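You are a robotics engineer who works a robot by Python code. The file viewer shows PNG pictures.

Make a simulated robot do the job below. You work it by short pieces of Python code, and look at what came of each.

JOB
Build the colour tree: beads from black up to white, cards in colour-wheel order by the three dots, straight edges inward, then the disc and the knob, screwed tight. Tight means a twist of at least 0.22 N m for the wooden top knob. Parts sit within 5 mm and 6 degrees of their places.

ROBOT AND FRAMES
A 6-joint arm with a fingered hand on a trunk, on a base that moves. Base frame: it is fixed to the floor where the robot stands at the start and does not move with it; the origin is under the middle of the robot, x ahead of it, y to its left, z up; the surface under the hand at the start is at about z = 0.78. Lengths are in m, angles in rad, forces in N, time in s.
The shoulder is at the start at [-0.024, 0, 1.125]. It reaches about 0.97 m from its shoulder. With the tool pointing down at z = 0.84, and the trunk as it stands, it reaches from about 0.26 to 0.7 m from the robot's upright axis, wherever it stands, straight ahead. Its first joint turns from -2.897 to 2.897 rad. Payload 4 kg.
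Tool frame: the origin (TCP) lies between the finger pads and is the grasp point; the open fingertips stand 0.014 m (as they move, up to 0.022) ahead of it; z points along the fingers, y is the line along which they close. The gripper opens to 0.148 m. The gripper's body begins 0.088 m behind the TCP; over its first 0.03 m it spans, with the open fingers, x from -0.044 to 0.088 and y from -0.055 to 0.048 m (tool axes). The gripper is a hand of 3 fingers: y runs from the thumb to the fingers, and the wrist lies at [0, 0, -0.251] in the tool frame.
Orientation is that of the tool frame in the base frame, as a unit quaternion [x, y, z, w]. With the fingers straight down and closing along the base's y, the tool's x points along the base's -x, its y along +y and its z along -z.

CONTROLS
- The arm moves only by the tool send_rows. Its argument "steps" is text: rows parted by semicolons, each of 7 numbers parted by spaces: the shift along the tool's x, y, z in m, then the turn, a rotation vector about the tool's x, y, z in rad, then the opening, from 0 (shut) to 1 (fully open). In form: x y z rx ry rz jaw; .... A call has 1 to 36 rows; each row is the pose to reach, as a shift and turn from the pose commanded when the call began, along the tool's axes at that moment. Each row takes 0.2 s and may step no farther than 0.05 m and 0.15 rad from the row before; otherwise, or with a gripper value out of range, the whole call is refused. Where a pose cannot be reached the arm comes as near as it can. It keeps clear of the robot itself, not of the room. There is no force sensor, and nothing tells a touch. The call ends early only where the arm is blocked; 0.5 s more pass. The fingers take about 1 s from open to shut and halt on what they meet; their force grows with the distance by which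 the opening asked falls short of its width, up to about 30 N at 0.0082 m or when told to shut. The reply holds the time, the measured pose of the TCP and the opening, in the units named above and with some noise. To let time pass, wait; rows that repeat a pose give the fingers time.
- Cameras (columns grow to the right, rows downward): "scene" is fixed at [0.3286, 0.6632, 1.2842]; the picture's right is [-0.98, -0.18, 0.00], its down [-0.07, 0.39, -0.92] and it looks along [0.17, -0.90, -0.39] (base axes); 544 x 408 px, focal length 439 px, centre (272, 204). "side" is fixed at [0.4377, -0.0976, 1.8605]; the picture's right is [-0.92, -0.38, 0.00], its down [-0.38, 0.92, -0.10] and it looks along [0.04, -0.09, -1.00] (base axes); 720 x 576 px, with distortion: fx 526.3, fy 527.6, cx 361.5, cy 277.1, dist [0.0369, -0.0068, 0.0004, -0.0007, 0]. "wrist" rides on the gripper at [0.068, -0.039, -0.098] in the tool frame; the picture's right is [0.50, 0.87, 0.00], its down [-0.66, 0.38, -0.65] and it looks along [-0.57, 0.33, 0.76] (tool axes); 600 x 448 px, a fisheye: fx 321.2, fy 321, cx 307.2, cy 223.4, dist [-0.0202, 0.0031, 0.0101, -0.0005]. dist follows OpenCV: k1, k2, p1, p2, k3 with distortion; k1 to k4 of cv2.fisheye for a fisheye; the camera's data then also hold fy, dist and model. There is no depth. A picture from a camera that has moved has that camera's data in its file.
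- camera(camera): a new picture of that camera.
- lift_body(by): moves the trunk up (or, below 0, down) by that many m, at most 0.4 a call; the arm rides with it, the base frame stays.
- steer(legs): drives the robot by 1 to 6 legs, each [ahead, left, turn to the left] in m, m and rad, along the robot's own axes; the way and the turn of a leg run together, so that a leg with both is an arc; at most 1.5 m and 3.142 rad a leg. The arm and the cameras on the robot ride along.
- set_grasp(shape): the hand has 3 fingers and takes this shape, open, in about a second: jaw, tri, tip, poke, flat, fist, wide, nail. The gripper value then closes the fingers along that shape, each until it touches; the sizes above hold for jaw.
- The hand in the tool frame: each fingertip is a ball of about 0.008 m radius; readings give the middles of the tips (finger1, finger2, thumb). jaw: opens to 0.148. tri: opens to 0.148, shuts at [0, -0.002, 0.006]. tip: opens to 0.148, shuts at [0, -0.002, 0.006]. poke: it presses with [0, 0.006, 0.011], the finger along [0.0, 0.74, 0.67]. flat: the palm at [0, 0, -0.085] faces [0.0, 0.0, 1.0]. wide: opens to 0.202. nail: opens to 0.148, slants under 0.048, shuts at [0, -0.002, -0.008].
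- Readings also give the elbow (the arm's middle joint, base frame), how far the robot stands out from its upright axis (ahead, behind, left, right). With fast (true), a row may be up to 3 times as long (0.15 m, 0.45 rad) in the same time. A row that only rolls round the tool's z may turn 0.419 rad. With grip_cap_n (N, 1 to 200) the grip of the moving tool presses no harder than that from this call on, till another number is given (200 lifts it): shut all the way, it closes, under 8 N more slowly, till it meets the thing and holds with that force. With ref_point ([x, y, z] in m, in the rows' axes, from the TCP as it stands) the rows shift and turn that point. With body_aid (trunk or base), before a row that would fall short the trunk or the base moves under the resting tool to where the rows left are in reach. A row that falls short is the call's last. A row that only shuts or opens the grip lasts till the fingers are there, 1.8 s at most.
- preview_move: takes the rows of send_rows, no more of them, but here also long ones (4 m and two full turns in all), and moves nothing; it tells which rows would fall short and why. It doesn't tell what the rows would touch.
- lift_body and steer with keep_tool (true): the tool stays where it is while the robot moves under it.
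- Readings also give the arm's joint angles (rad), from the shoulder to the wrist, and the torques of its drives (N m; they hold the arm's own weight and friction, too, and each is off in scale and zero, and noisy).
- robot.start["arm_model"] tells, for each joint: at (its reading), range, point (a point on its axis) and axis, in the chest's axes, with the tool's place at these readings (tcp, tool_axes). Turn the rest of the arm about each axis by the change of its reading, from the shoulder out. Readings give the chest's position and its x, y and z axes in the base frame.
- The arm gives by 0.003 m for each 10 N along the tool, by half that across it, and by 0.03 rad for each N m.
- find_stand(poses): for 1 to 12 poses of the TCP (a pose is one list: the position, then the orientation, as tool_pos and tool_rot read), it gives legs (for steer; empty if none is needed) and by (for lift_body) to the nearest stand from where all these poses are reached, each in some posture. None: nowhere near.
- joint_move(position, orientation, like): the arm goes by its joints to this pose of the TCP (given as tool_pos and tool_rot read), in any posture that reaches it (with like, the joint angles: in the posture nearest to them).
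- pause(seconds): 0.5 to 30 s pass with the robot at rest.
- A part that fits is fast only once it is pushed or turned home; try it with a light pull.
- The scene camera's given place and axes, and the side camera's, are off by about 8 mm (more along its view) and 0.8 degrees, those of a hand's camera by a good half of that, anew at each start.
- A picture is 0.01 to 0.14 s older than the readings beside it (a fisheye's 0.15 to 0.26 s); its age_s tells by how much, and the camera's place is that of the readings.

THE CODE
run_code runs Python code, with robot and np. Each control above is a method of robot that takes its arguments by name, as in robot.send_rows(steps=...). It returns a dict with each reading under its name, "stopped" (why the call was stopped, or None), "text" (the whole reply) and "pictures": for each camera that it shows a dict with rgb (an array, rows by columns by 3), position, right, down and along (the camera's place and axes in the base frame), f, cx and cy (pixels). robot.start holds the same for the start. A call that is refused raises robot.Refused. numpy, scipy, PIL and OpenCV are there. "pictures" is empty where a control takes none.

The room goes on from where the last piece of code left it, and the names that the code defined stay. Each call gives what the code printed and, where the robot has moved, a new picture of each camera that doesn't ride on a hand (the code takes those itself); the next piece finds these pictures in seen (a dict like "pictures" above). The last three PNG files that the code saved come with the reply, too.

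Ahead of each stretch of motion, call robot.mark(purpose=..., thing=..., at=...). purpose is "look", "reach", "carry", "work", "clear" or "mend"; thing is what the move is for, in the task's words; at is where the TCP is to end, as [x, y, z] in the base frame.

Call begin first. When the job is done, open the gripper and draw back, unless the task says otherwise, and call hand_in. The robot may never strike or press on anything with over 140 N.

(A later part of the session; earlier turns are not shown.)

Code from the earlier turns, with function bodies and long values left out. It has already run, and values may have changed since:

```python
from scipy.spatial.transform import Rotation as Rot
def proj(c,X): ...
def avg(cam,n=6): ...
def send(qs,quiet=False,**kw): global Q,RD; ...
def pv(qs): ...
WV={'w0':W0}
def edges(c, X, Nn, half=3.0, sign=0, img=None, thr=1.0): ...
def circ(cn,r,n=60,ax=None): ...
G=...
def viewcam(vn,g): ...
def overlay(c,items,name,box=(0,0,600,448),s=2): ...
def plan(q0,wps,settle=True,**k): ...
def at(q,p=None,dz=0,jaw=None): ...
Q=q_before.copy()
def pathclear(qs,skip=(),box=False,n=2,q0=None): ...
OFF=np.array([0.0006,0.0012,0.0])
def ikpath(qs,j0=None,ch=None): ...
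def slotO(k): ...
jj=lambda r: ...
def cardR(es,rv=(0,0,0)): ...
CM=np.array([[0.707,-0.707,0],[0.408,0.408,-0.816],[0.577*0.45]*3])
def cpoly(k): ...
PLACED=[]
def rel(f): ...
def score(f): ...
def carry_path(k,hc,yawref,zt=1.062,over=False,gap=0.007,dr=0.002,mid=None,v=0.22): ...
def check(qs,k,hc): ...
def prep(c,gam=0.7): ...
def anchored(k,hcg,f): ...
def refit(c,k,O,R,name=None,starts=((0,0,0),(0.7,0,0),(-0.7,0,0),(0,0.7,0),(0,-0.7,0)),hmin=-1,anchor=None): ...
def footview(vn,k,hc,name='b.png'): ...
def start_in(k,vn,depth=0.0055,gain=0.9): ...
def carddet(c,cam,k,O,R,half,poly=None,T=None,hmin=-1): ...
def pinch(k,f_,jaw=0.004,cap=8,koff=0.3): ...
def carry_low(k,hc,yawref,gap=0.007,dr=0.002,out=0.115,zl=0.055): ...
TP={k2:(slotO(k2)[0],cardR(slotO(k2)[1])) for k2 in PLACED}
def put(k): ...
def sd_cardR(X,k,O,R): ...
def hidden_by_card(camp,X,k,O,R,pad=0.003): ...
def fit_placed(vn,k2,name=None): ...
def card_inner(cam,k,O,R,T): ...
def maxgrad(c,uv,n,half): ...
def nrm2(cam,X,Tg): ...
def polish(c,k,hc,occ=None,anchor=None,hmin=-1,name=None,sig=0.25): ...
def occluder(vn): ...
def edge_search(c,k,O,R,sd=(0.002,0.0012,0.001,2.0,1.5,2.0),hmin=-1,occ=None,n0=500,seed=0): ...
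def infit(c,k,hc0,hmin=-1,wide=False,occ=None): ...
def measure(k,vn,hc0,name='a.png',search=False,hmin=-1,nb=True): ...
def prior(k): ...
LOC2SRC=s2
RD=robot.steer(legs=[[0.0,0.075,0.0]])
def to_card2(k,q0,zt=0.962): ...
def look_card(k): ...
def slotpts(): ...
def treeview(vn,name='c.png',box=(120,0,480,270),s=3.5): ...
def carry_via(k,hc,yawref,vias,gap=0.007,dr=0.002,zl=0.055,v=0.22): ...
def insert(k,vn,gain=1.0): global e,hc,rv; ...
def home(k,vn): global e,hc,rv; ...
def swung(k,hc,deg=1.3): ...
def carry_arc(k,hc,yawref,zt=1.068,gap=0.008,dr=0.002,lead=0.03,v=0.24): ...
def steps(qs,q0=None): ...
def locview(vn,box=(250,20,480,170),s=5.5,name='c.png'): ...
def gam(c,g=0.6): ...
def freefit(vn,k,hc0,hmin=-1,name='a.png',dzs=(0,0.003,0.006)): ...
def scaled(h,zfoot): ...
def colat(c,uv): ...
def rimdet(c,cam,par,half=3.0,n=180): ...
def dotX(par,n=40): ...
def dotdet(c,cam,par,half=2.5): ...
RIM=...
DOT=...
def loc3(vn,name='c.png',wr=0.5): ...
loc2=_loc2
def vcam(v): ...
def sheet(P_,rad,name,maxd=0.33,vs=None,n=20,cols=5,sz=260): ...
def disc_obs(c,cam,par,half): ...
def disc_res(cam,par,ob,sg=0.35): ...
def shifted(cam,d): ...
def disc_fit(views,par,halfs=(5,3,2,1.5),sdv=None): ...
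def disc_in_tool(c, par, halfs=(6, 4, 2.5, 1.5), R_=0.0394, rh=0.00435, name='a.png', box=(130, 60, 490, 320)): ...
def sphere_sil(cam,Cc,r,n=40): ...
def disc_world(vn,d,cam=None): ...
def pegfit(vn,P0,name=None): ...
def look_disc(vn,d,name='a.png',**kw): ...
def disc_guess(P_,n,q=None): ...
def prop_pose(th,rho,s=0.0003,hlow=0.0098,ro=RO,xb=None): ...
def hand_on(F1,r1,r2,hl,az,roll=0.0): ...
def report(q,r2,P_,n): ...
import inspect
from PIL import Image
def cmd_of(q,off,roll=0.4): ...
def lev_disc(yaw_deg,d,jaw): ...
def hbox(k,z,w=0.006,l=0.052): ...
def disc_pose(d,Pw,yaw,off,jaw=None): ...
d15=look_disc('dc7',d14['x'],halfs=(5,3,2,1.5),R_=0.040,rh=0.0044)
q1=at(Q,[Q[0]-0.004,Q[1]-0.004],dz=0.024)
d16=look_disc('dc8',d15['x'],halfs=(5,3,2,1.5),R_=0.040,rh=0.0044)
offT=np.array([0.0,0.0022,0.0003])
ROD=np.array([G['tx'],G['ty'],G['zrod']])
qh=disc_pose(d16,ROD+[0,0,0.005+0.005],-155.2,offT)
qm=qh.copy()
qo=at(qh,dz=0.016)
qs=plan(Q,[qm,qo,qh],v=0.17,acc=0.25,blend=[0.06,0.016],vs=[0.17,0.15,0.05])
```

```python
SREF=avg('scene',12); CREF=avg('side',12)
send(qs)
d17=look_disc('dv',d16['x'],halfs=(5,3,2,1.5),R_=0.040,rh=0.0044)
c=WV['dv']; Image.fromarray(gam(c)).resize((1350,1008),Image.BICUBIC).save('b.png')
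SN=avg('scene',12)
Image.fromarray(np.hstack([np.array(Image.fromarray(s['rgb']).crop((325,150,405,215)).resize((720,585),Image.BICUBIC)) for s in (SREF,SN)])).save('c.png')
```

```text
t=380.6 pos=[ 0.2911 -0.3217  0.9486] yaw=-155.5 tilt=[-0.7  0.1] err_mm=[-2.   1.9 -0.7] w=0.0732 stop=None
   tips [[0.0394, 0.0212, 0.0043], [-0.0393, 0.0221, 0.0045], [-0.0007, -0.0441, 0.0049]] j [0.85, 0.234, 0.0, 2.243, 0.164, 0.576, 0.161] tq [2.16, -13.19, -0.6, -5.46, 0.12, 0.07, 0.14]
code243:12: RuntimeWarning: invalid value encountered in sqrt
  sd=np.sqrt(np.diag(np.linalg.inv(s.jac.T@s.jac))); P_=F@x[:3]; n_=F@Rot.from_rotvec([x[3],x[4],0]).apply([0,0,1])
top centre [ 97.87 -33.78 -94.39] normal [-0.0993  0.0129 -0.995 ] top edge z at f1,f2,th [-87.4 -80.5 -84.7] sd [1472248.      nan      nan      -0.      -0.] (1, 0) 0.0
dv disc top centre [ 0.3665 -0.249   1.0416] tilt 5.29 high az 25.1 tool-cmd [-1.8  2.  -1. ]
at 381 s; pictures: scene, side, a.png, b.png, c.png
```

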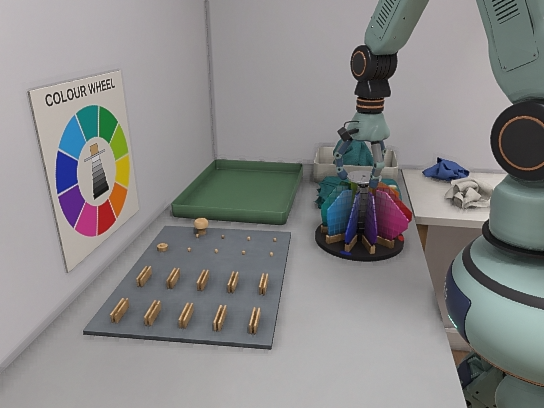

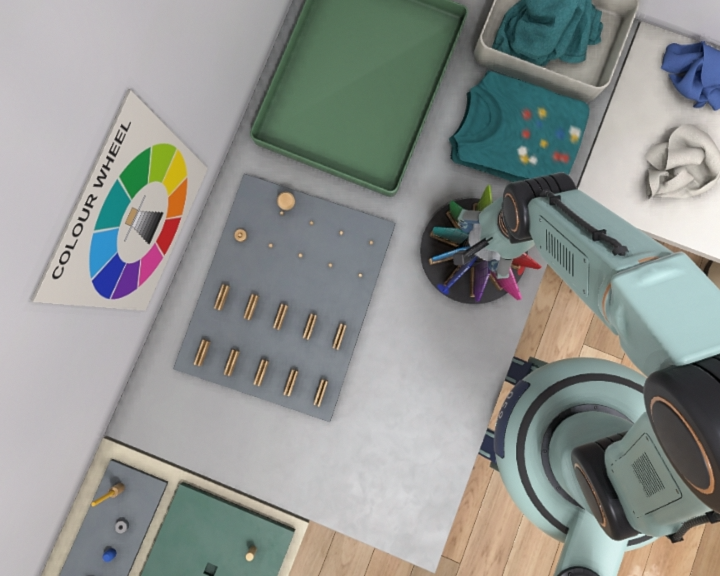

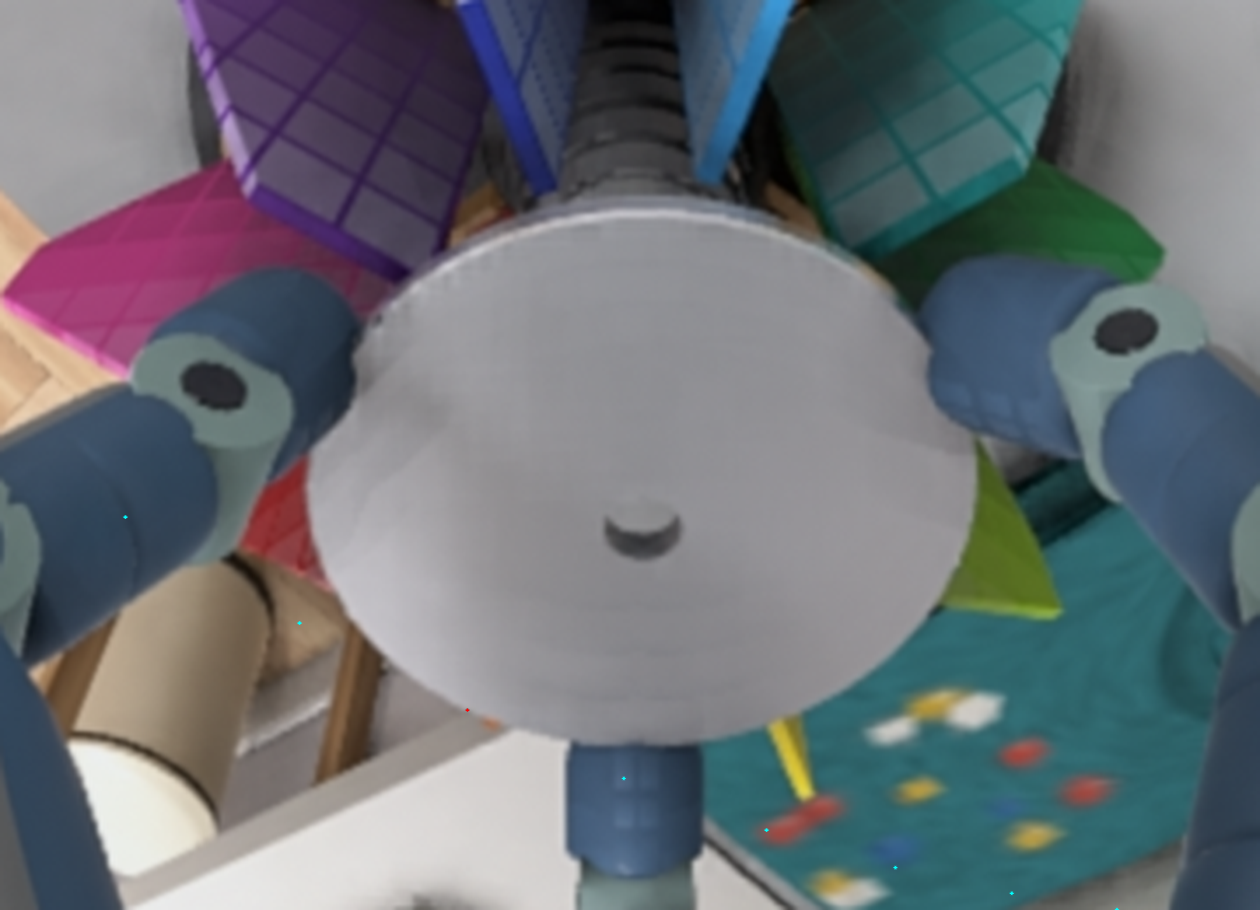

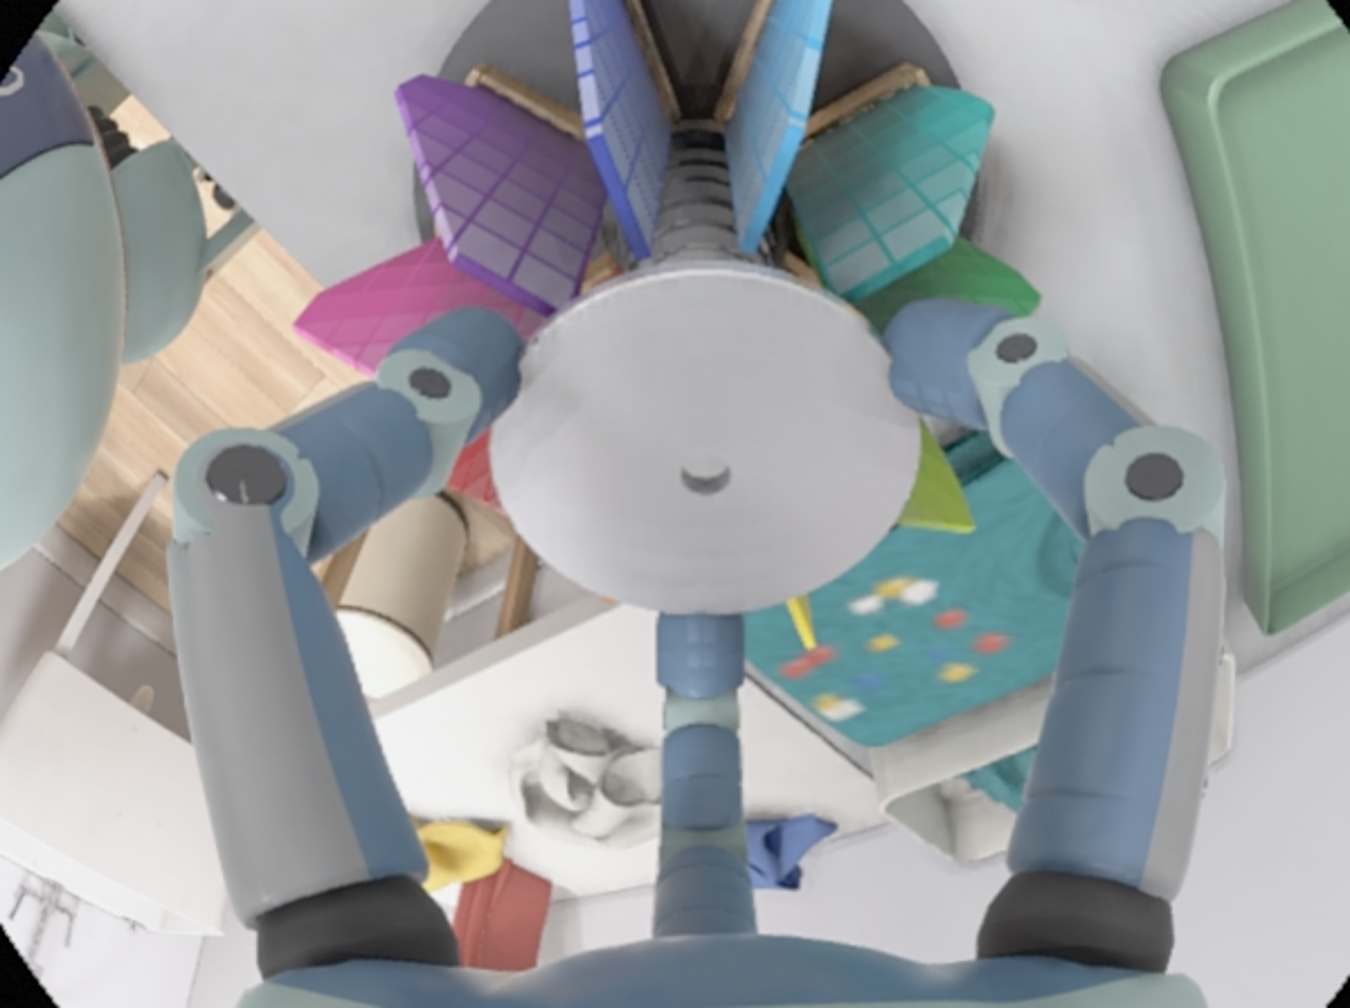

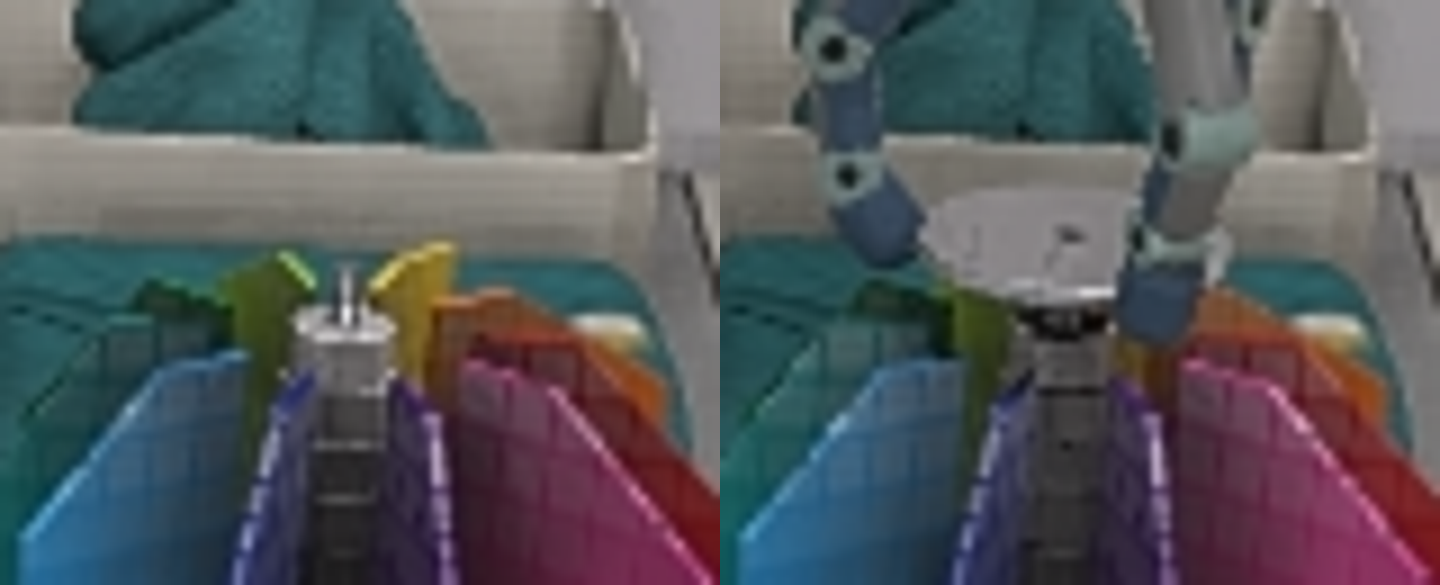

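```python
_disc_obs_old=disc_obs
def disc_obs(c,cam,par,half):
    X,N=circ(par[:3],par[5],120,ax=par[3:5]); uv=proj(cam,X); nn=proj(cam,X+N*1e-4)-uv; nn/=np.linalg.norm(nn,axis=1)[:,None]
    return _dobs(c,cam,par,half)
def _dobs(c,cam,par,half):
    X,N=circ(par[:3],par[5],90,ax=par[3:5]); g_=c['rgbf'].mean(2)
    e_,st,ok=edges(cam,X,N,half,-1,img=g_,thr=8); uv=proj(cam,X); nn=proj(cam,X+N*1e-4)-uv; nn/=np.linalg.norm(nn,axis=1)[:,None]
    ax=np.cross(N[0],N[20]); ax/=np.linalg.norm(ax); tg=proj(cam,X+np.cross(N,ax)*1e-4)-uv; tg/=np.linalg.norm(tg,axis=1)[:,None]; n_=np.c_[-tg[:,1],tg[:,0]]
    cf={'rgbf':c['rgbf']}; ci=colat(cf,e_-nn*2.5); co=colat(cf,e_+nn*3)
    ok&=(ci.mean(1)>110)&(ci[:,0]>ci[:,2]*0.92)&(co.mean(1)<ci.mean(1)-20)&~((co[:,2]>co[:,0]*1.35)&(co[:,2]>co[:,1]*1.15)&(uv[:,1]<200))&(((cam['position']-X)*N).sum(1)<0.003)
    Xh,Nh=circ(par[:3],par[6],16,ax=par[3:5]); eh,st,okh=edges(cam,Xh,Nh,min(half,2.2),1,img=g_,thr=12); uh=proj(cam,Xh); th=proj(cam,Xh+np.cross(Nh,ax)*1e-4)-uh; th/=np.linalg.norm(th,axis=1)[:,None]
    return (np.where(ok)[0],e_[ok],n_[ok]),(np.where(okh)[0],eh[okh],np.c_[-th[:,1],th[:,0]][okh])
disc_obs=_dobs
d17=disc_in_tool(WV['dv'],d16['x'],halfs=(3,2,1.5),R_=0.040,rh=0.0044)
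cam=loc2('dv',name='b.png'); loc3('dv',name='c.png'); cam=viewcam('dv',G)
P_,n=disc_world('dv',d17,cam); print('rod - hole bottom',((ROD-(P_-0.005*n))*1000).round(2))
```

```text
top centre [-0.65  0.89  1.8 ] normal [-0.0094  0.0147 -0.9998] top edge z at f1,f2,th [1.7 2.4 1.2] sd [0.12 0.08 0.11 2.91 3.24] (50, 10) 0.37
loc dv [14, 1] 0.2 [ 0.39  0.39  0.02  0.44 -0.61  0.06]
loc3 dv [(20, 0.26), (14, 0.21), (1, 1.06)] [ 0.75  0.63  1.28  0.4  -1.2   0.96]
dv disc top centre [ 0.292  -0.3221  0.9478] tilt 0.25 high az 59.8 tool-cmd [-0.9  2.6  0.2]
rod - hole bottom [ 0.66 -0.44 -5.04]
at 381 s; pictures: a.png, b.png, c.png
```

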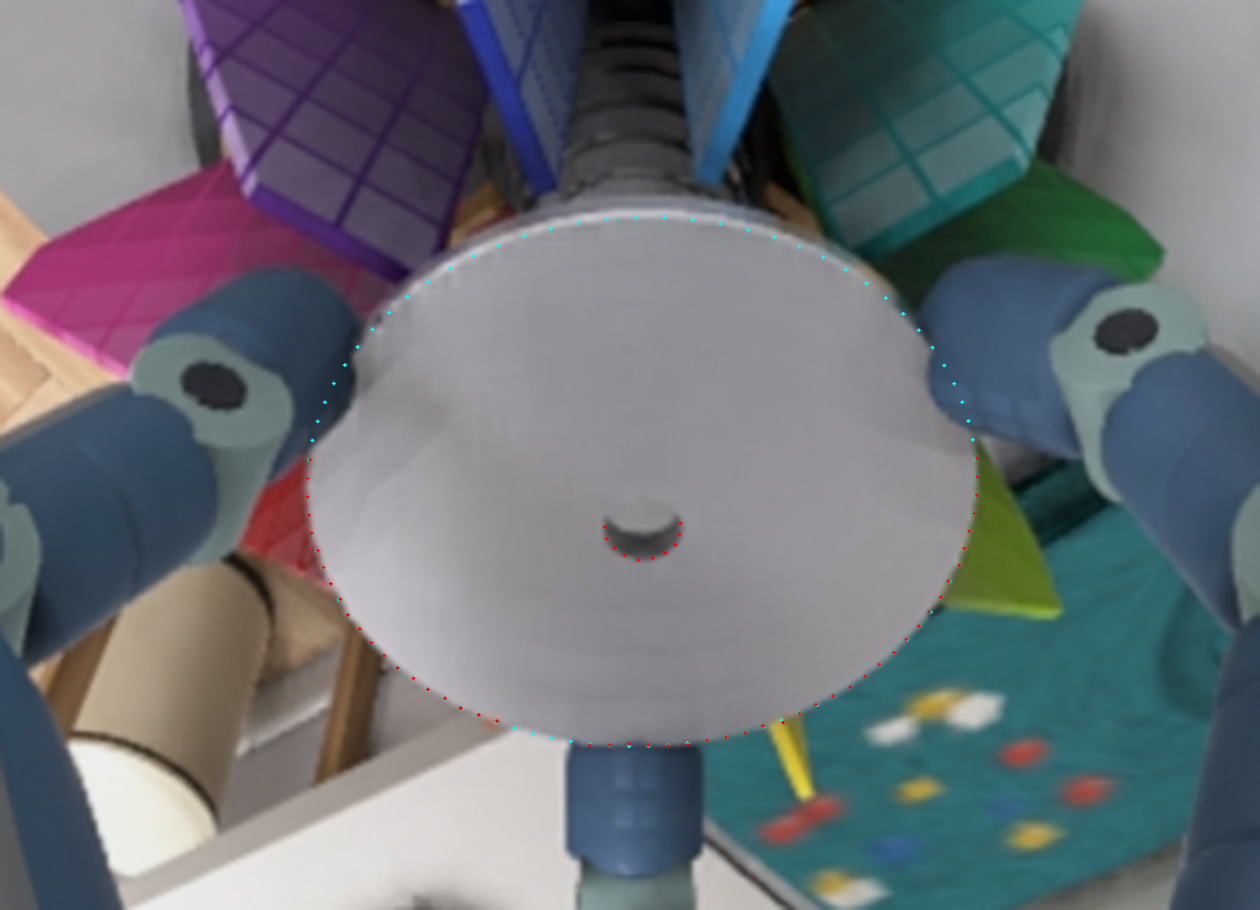

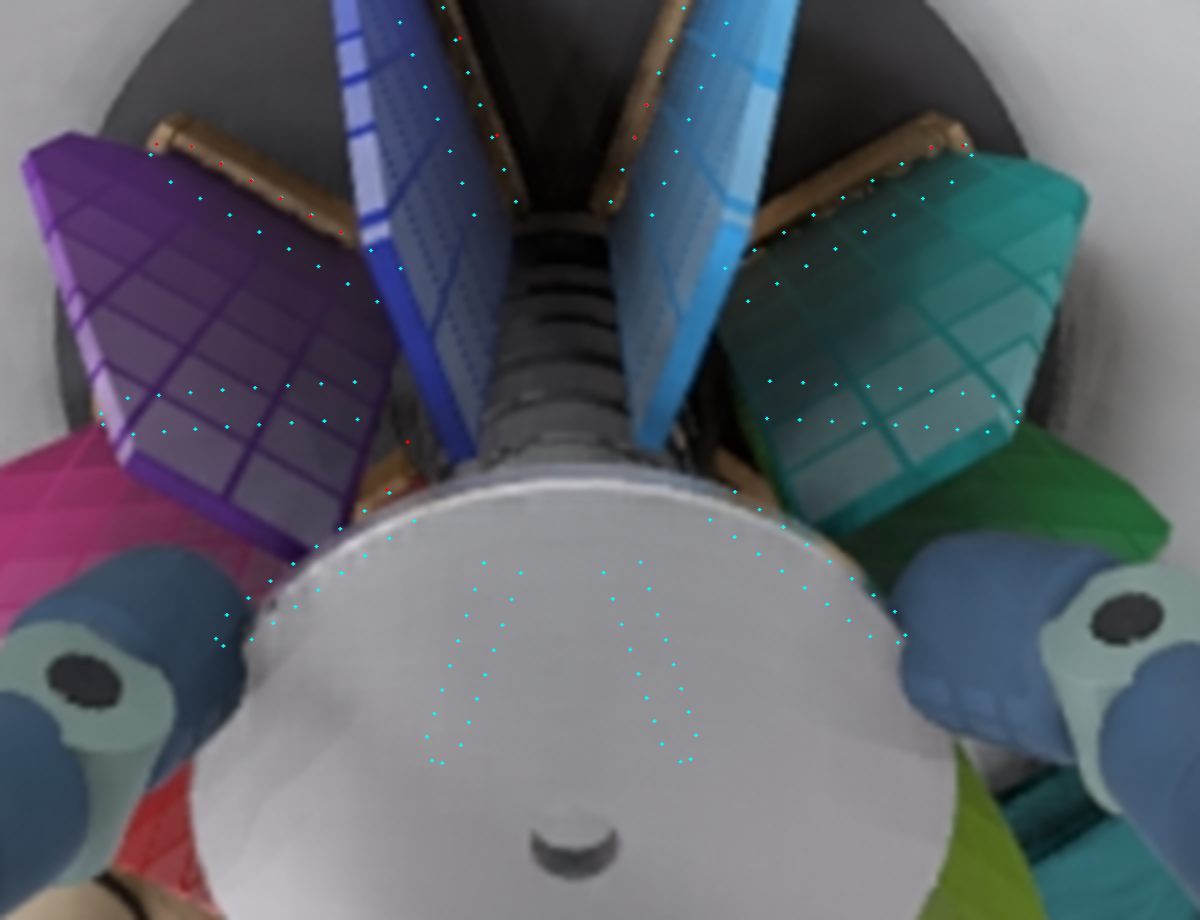

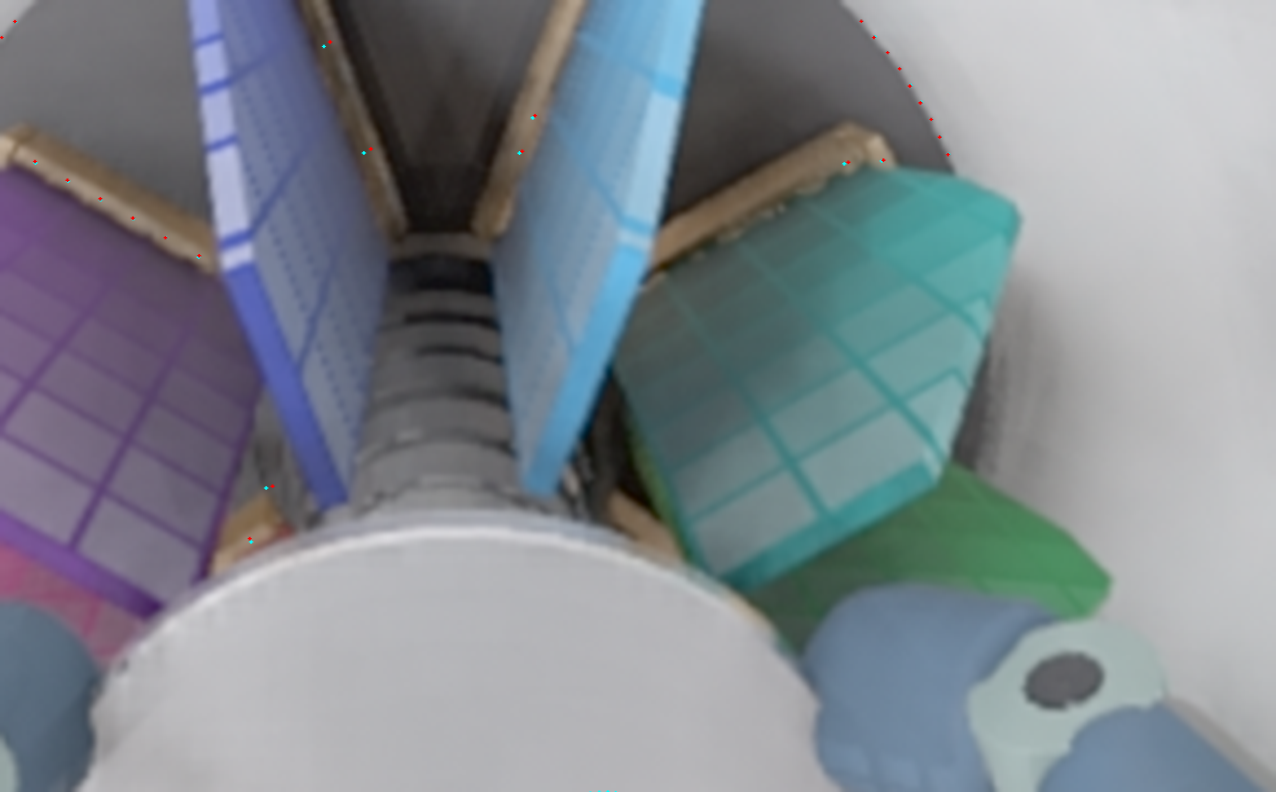

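```python
qa=at(Q,Q[:2]+[0.0010,-0.0003])
qs=np.array([at(qa,dz=-0.001),at(qa,dz=-0.0035),at(qa,dz=-0.0058),at(qa,dz=-0.007),at(qa,dz=-0.0072)])
send(qs)
d18=look_disc('dw',d17['x'],halfs=(3,2,1.5),R_=0.040,rh=0.0044)
cam=loc2('dw'); loc3('dw',name=None); cam=viewcam('dw',G)
P_,n=disc_world('dw',d18,cam); print('rod - hole bottom',((ROD-(P_-0.005*n))*1000).round(2))
c=WV['dw']; overlay({'rgb':c['rgb']},[(proj(cam,circ(ROD,0.003,12)[0]),(255,0,0))],'b.png',(293,192,335,228),22)
```

```text
t=382.0 pos=[ 0.2932 -0.323   0.9429] yaw=-155.5 tilt=[-0.9  0.2] err_mm=[-0.9  0.9  0.8] w=0.0731 stop=None
   tips [[0.039, 0.0221, 0.0063], [-0.0393, 0.0221, 0.0045], [-0.0007, -0.0441, 0.0049]] j [0.846, 0.25, 0.0, 2.241, 0.166, 0.559, 0.161] tq [1.11, -12.95, -1.28, -5.2, 0.43, -0.19, -0.01]
top centre [-0.66  0.68  1.29] normal [-0.0018  0.0138 -0.9999] top edge z at f1,f2,th [1.5 1.6 0.7] sd [0.1  0.07 0.11 2.49 2.81] (50, 16) 0.35
dw disc top centre [ 0.2925 -0.3236  0.9414] tilt 0.38 high az -167.3 tool-cmd [-1.3  1.2  0.5]
loc dw [12, 1] 0.49 [ 0.75  0.36 -0.06  0.56 -1.06 -0.65]
loc3 dw [(17, 0.26), (12, 0.2), (1, 0.89)] [ 1.    0.77  0.47  0.93 -1.07 -0.14]
dw disc top centre [ 0.2936 -0.3228  0.9418] tilt 0.31 high az -174.5 tool-cmd [-0.2  2.   0.9]
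rod - hole bottom [-0.88  0.27  0.97]
at 382 s; pictures: scene, side, a.png, b.png
```

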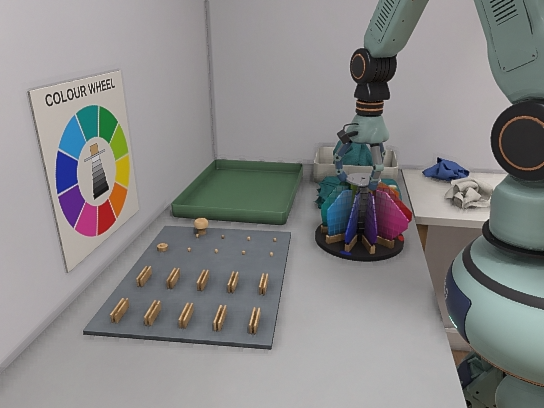

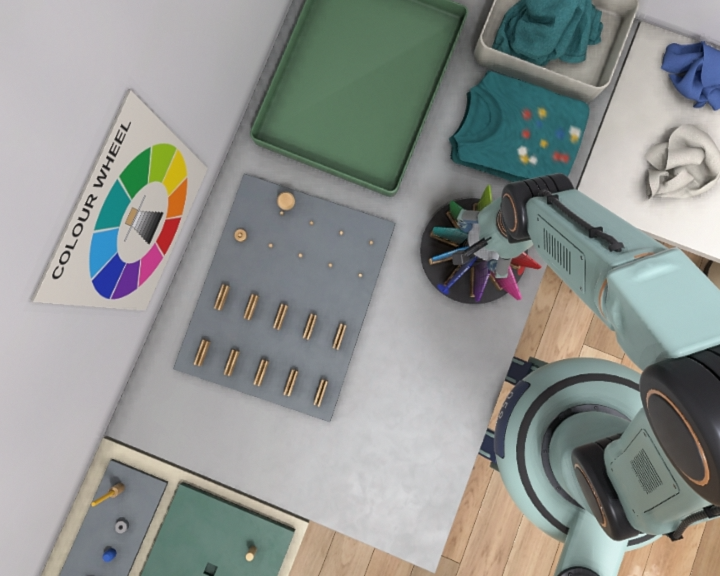

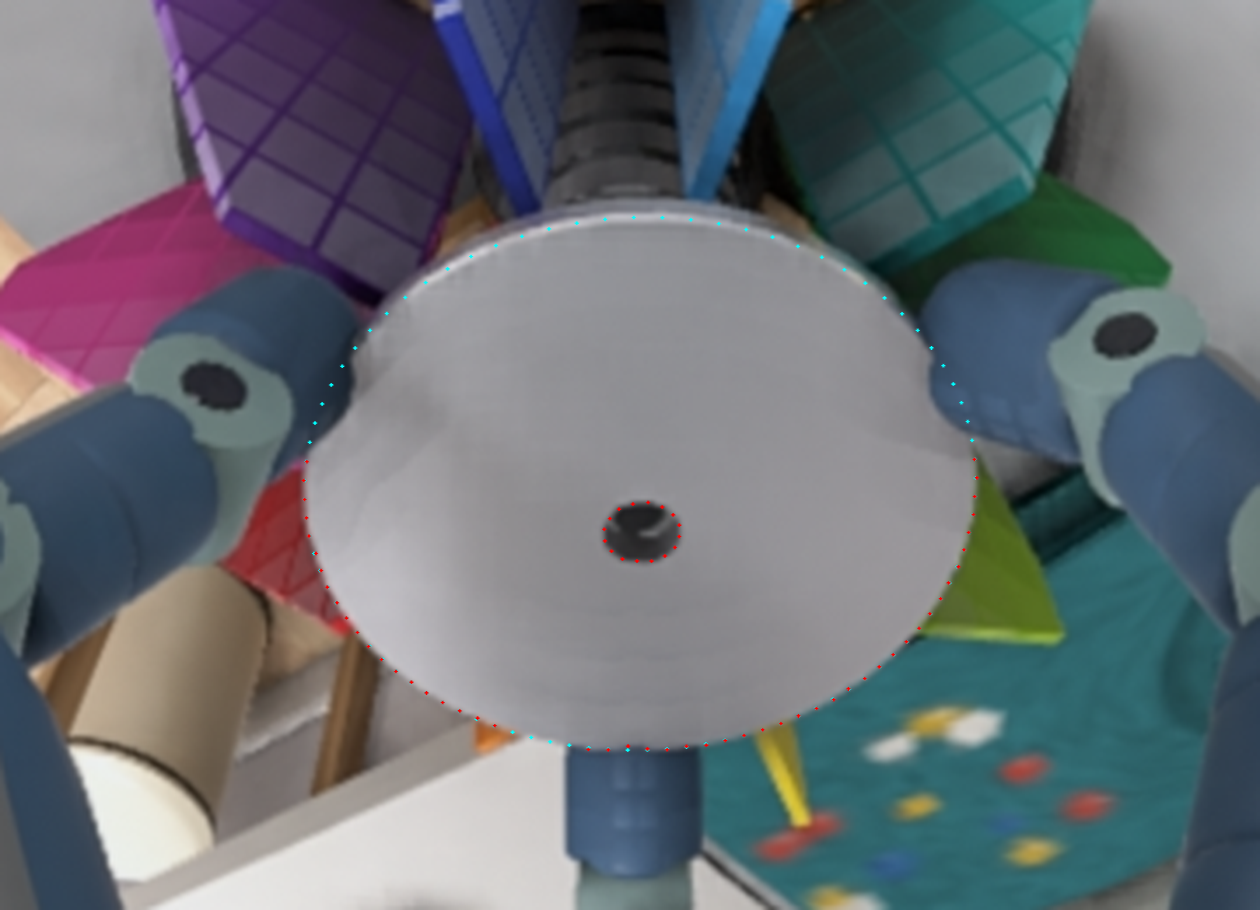

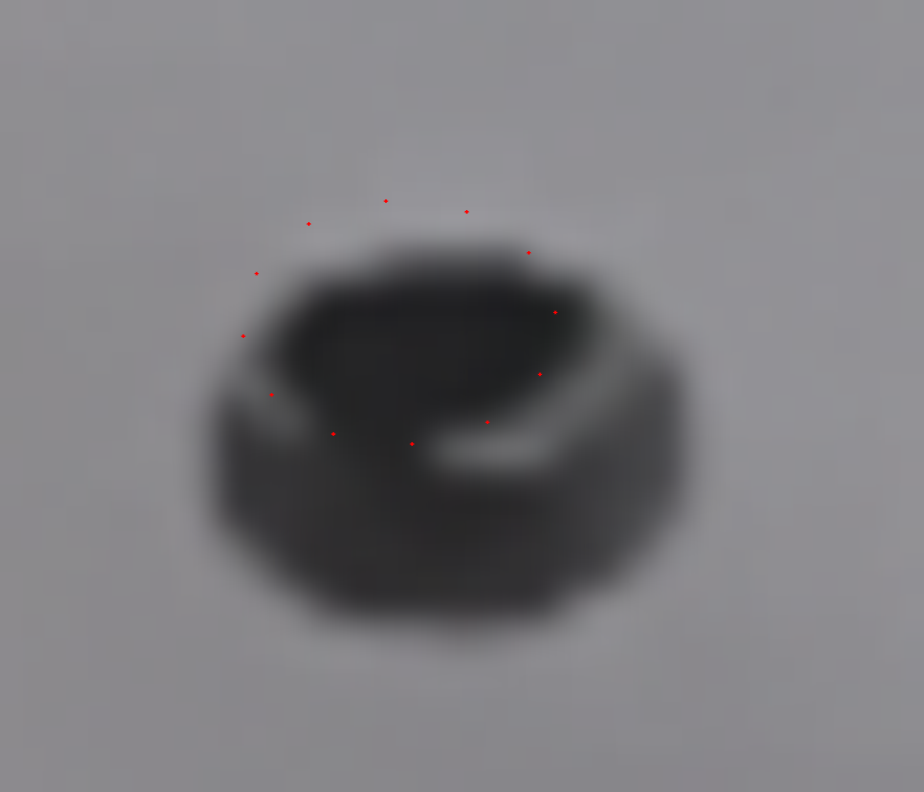

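```python
TP_bak=dict(TP)
for k in ('teal','sky','blue','purple','pink','green'):
    try: f=fit_placed('dv',k)
    except Exception as e: print(k,e)
TPn=dict(TP); TP.update(TP_bak)
print(CM if len(str(CM))<800 else type(CM))
for k in PLACED:
    O,er=slotO(k); print(k,(cardR(er).T@(TP[k][0]-O)*1000).round(1),np.degrees(Rot.from_matrix(cardR(er).T@TP[k][1]).as_rotvec()).round(2),O.round(4))
```

```text
teal in slot: shift [0.5 0.2 0.5] rot [-1.36 -0.17  0.16] 0.18 (61, 110, 0)
sky in slot: shift [ 0.2 -0.  -0.5] rot [-1.51 -0.02  0.01] 0.23 (55, 99, 0)
blue in slot: shift [ 0.5 -0.5 -0.4] rot [-1.08 -0.04 -0.05] 0.17 (58, 95, 0)
purple in slot: shift [ 0.5 -0.3 -0.5] rot [-0.91 -0.12  0.03] 0.16 (55, 107, 0)
pink in slot: shift [ 0.8 -0.3 -0.7] rot [-1.19 -0.02  0.24] 0.12 (33, 34, 0)
green in slot: shift [0.2 0.1 0. ] rot [-1.48  0.01  0.05] 0.17 (20, 45, 0)
[[ 0.707  -0.707   0.    ]
 [ 0.408   0.408  -0.816 ]
 [ 0.2596  0.2596  0.2596]]
lime [-1.5  1.   0.1] [ 1.47 -0.02 -0.07] [ 0.3036 -0.3544  0.7935]
green [-0.1 -0.3  0.8] [-1.44 -0.22 -0.06] [ 0.3202 -0.3419  0.7935]
teal [-0.6 -0.2 -0. ] [-0.92 -0.    0.04] [ 0.3264 -0.322   0.7935]
sky [-0.4  0.1  1.1] [-0.96 -0.1   0.06] [ 0.3197 -0.3023  0.7935]
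blue [ 0.2 -0.4 -0.7] [-1.22 -0.01  0.12] [ 0.3026 -0.2903  0.7935]
purple [-1.2 -0.1 -1.9] [-1.03  0.09 -0.1 ] [ 0.2818 -0.2906  0.7935]
pink [ 0.9  0.3 -0.6] [-1.45 -0.16  0.06] [ 0.2651 -0.3031  0.7935]
red [-1.   0.  -1.9] [-0.97  0.02  0.47] [ 0.259  -0.323   0.7935]
orange [-2.5 -0.2  0.8] [-1.57  0.12  0.16] [ 0.2657 -0.3427  0.7935]
yellow [0. 0. 0.] [0. 0. 0.] [ 0.2827 -0.3547  0.7935]
at 382 s; pictures: none, as the robot has not moved
```

```python
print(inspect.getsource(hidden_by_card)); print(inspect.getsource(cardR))
for k in ('teal','sky','blue','purple','pink','green'): TP[k]=TPn[k]
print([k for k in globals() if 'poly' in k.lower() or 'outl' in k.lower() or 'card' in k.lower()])
```

```text
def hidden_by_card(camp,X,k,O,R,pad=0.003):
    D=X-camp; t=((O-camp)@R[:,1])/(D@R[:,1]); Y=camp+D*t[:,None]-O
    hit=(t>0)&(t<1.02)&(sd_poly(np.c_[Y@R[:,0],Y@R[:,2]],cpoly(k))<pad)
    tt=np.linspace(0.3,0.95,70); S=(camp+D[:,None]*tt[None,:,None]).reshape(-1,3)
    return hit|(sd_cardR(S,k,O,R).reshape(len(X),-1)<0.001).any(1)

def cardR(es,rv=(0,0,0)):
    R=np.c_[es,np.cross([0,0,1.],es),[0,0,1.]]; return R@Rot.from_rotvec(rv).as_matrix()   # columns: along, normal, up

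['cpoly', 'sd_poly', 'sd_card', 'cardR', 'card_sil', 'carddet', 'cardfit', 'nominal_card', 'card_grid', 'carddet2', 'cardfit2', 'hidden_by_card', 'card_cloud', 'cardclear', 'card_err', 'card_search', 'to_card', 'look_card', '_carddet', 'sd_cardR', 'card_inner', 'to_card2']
at 382 s; pictures: none, as the robot has not moved
```

```python
TP['yellow']=(TP['yellow'][0],cardR(slotO('yellow')[1],np.radians([-1.2,0,0]))); 
print(cpoly('teal').round(4))
for k in PLACED:
    O,Rk=TP[k]; pl=cpoly(k); top=pl[pl[:,1]>pl[:,1].max()-0.002]; X=O+np.outer(top[:,0],Rk[:,0])+np.outer(top[:,1],Rk[:,2]); d=X[:,:2]-ROD[:2]
    print(k,X[:,2].round(4),np.linalg.norm(d,axis=1).round(4),np.degrees(np.arctan2(d[:,1],d[:,0])).round(1))
def ballgap(yaw,zc,r):
    out=[]
    for f,b in (('f2',30),('f1',150),('th',270)):
        a=np.radians(b+yaw); X=np.array([[ROD[0]+r*np.cos(a),ROD[1]+r*np.sin(a),zc]])
        out.append(min(sd_cardR(X,k,*TP[k])[0] for k in PLACED)-0.008)
    return np.array(out)*1000
for yaw in np.arange(-170,-140,1.5):
    print(yaw,ballgap(yaw,0.929,0.0445).round(1),ballgap(yaw,0.927,0.0445).round(1))
```

```text
[[0.     0.    ]
 [0.056  0.    ]
 [0.056  0.023 ]
 [0.061  0.052 ]
 [0.061  0.074 ]
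 [0.0274 0.128 ]
 [0.     0.128 ]]
lime [0.9215 0.9215] [0.0596 0.0322] [-73.4 -75.2]
green [0.9215 0.9215] [0.0614 0.0341] [-31.9 -29.4]
teal [0.9221 0.922 ] [0.0613 0.034 ] [4.  6.4]
sky [0.921 0.921] [0.0613 0.034 ] [40.  42.5]
blue [0.9211 0.9211] [0.0615 0.0341] [74.6 76.1]
purple [0.921  0.9209] [0.0613 0.034 ] [110.5 111.8]
pink [0.9208 0.9208] [0.0619 0.0345] [147.1 148.7]
red [0.9196 0.9196] [0.0602 0.0328] [-176.9 -175.3]
orange [0.9222 0.9223] [0.059  0.0317] [-139.9 -137.2]
yellow [0.9215 0.9215] [0.0612 0.0338] [-104.7 -102.6]
-170.0 [-1.3  2.1  2.7] [-3.3  0.7  1.3]
-168.5 [-1.2  2.9  2. ] [-3.2  1.6  0.4]
-167.0 [-1.2  3.7  1.3] [-3.2  2.5 -0.3]
-165.5 [-1.1  4.6  0.8] [-3.1  3.5 -1. ]
-164.0 [-0.8  5.4  0.4] [-2.7  4.4 -1.5]
-162.5 [-0.4  5.9  0.1] [-2.1  5.  -1.8]
-161.0 [0.2 4.9 0. ] [-1.4  4.  -2. ]
-159.5 [0.9 4.  0. ] [-0.6  3.  -2. ]
-158.0 [1.6 3.1 0.1] [ 0.3  1.9 -1.9]
-156.5 [2.4 2.2 0.1] [ 1.3  1.  -1.9]
-155.0 [3.3 1.4 0.2] [ 2.2  0.  -1.7]
-153.5 [4.2 0.6 0.5] [ 3.2 -0.9 -1.4]
-152.0 [5.1 0.  0.9] [ 4.2 -1.6 -0.8]
-150.5 [ 5.7 -0.5  1.5] [ 4.7 -2.3 -0.1]
-149.0 [ 4.7 -0.9  2.1] [ 3.7 -2.8  0.6]
-147.5 [ 3.8 -1.   2.9] [ 2.7 -3.   1.5]
-146.0 [ 3.  -1.1  3.7] [ 1.7 -3.1  2.4]
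-144.5 [ 2.2 -1.   4.5] [ 0.8 -3.   3.3]
-143.0 [ 1.4 -1.   5.4] [-0.1 -3.   4.2]
-141.5 [ 0.8 -0.9  6.2] [-0.9 -2.9  5.2]
at 382 s; pictures: none, as the robot has not moved
```

```python
qa=at(Q,Q[:2]+[-0.0004,0.0002])
qs=np.array([at(qa,dz=-0.0086*f) for f in (0.15,0.42,0.72,0.94,1)])
send(qs)
d19=look_disc('dx',d18['x'],halfs=(3,2,1.5),R_=0.040,rh=0.0044)
cam=loc2('dx'); loc3('dx',name=None); cam=viewcam('dx',G)
P_,n=disc_world('dx',d19,cam); print('rod - hole bottom',((ROD-(P_-0.005*n))*1000).round(2))
```

```text
t=383.0 pos=[ 0.2924 -0.3215  0.935 ] yaw=-155.5 tilt=[-0.9  0.2] err_mm=[-1.3  2.2  1.5] w=0.073 stop=None
   tips [[0.0375, 0.0225, 0.0061], [-0.0391, 0.0215, 0.0059], [-0.0007, -0.0441, 0.0049]] j [0.843, 0.267, 0.0, 2.248, 0.173, 0.536, 0.155] tq [1.36, -13.22, -1.16, -5.21, 0.34, -0.01, 0.1]
top centre [-0.99  0.92  1.82] normal [-0.0021  0.0118 -0.9999] top edge z at f1,f2,th [2.  2.1 1.3] sd [0.13 0.1  0.12 3.29 3.07] (54, 10) 0.56
dx disc top centre [ 0.292  -0.3228  0.9329] tilt 0.37 high az -150.8 tool-cmd [-1.2  2.2  1.1]
loc dx [9, 0] 0.27 [ 0.94 -0.37 -0.03 -0.53 -1.38 -0.06]
loc3 dx [(18, 0.27), (9, 0.39)] [ 1.28  0.39  0.66  0.66 -0.99  0.06]
dx disc top centre [ 0.2934 -0.3223  0.9335] tilt 0.3 high az -151.8 tool-cmd [0.2 2.6 1.7]
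rod - hole bottom [-0.71 -0.14  9.27]
at 383 s; pictures: scene, side, a.png
```

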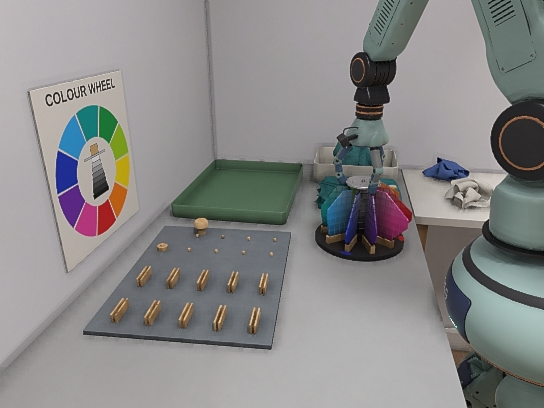

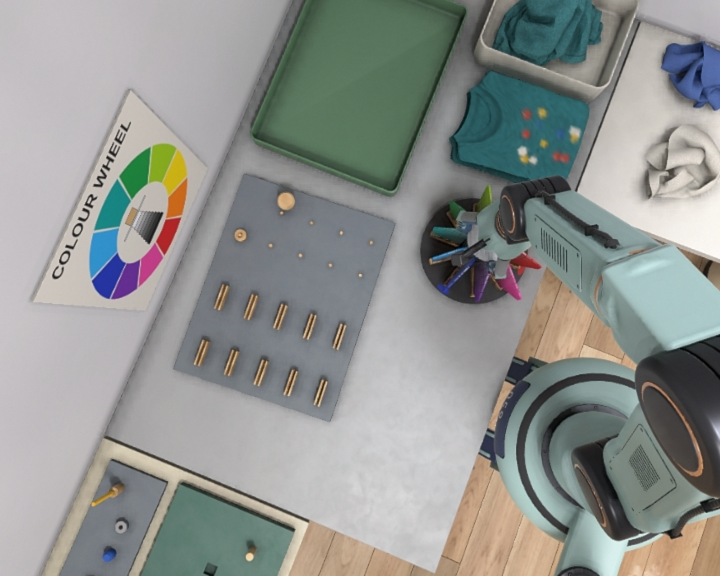

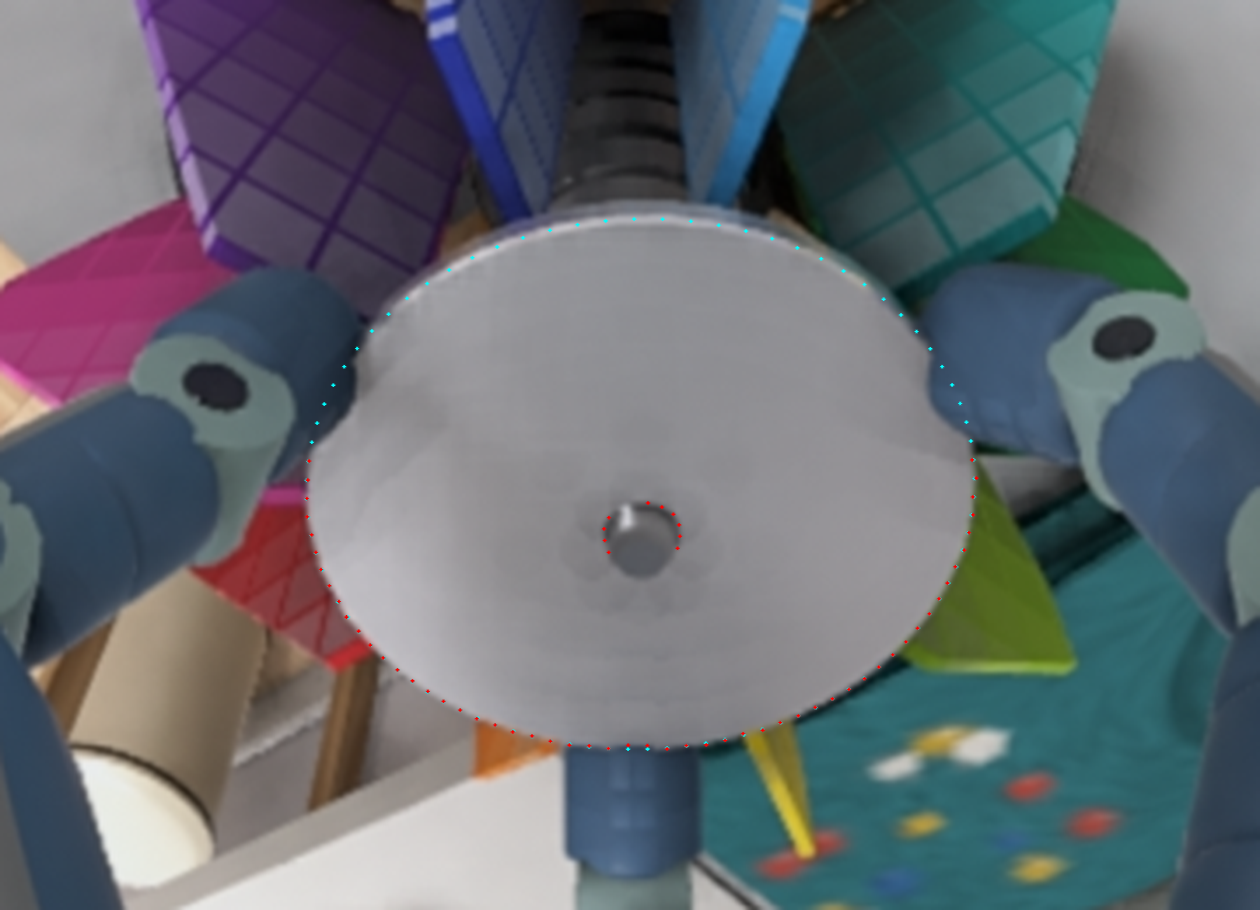

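```python
robot.mark(purpose='clear',thing='disc',at=[0.32,-0.32,0.975])
send([at(Q,jaw=jj(0.051))])
d20=look_disc('dy',d19['x']+[0,0,-0.006,0,0],halfs=(5,3,2,1.5),R_=0.040,rh=0.0044)
cam=loc2('dy'); loc3('dy',name=None); cam=viewcam('dy',G)
P_,n=disc_world('dy',d20,cam); print('rod - top',((ROD-P_)*1000).round(2))
```

```text
t=384.0 pos=[ 0.2925 -0.3214  0.9352] yaw=-155.5 tilt=[-0.9  0.2] err_mm=[-1.2  2.3  1.7] w=0.0854 stop=None
   tips [[0.044, 0.0248, 0.006], [-0.0446, 0.0249, 0.0063], [-0.0002, -0.0513, 0.0046]] j [0.843, 0.267, 0.0, 2.248, 0.173, 0.536, 0.157] tq [2.04, -13.34, -0.45, -5.08, 0.25, 0.07, 0.11]
top centre [-1.34  0.93  8.69] normal [-0.0073  0.0141 -0.9999] top edge z at f1,f2,th [8.7 9.2 8.1] sd [0.09 0.08 0.11 3.01 3.23] (56, 8) 0.35
dy disc top centre [ 0.2918 -0.323   0.9262] tilt 0.12 high az 150.3 tool-cmd [-1.1  2.3  1.3]
loc dy [8, 1] 0.19 [-0.63  0.38  0.03  0.47  0.93  0.1 ]
loc3 dy [(20, 0.16), (8, 2.15), (1, 0.29)] [ 0.18  0.4  -0.46  1.3  -4.7   1.82]
dy disc top centre [ 0.2926 -0.3225  0.9254] tilt 0.21 high az 38.6 tool-cmd [-0.3  2.7  0.6]
rod - top [ 0.06  0.01 12.29]
at 384 s; pictures: scene, side, a.png
```

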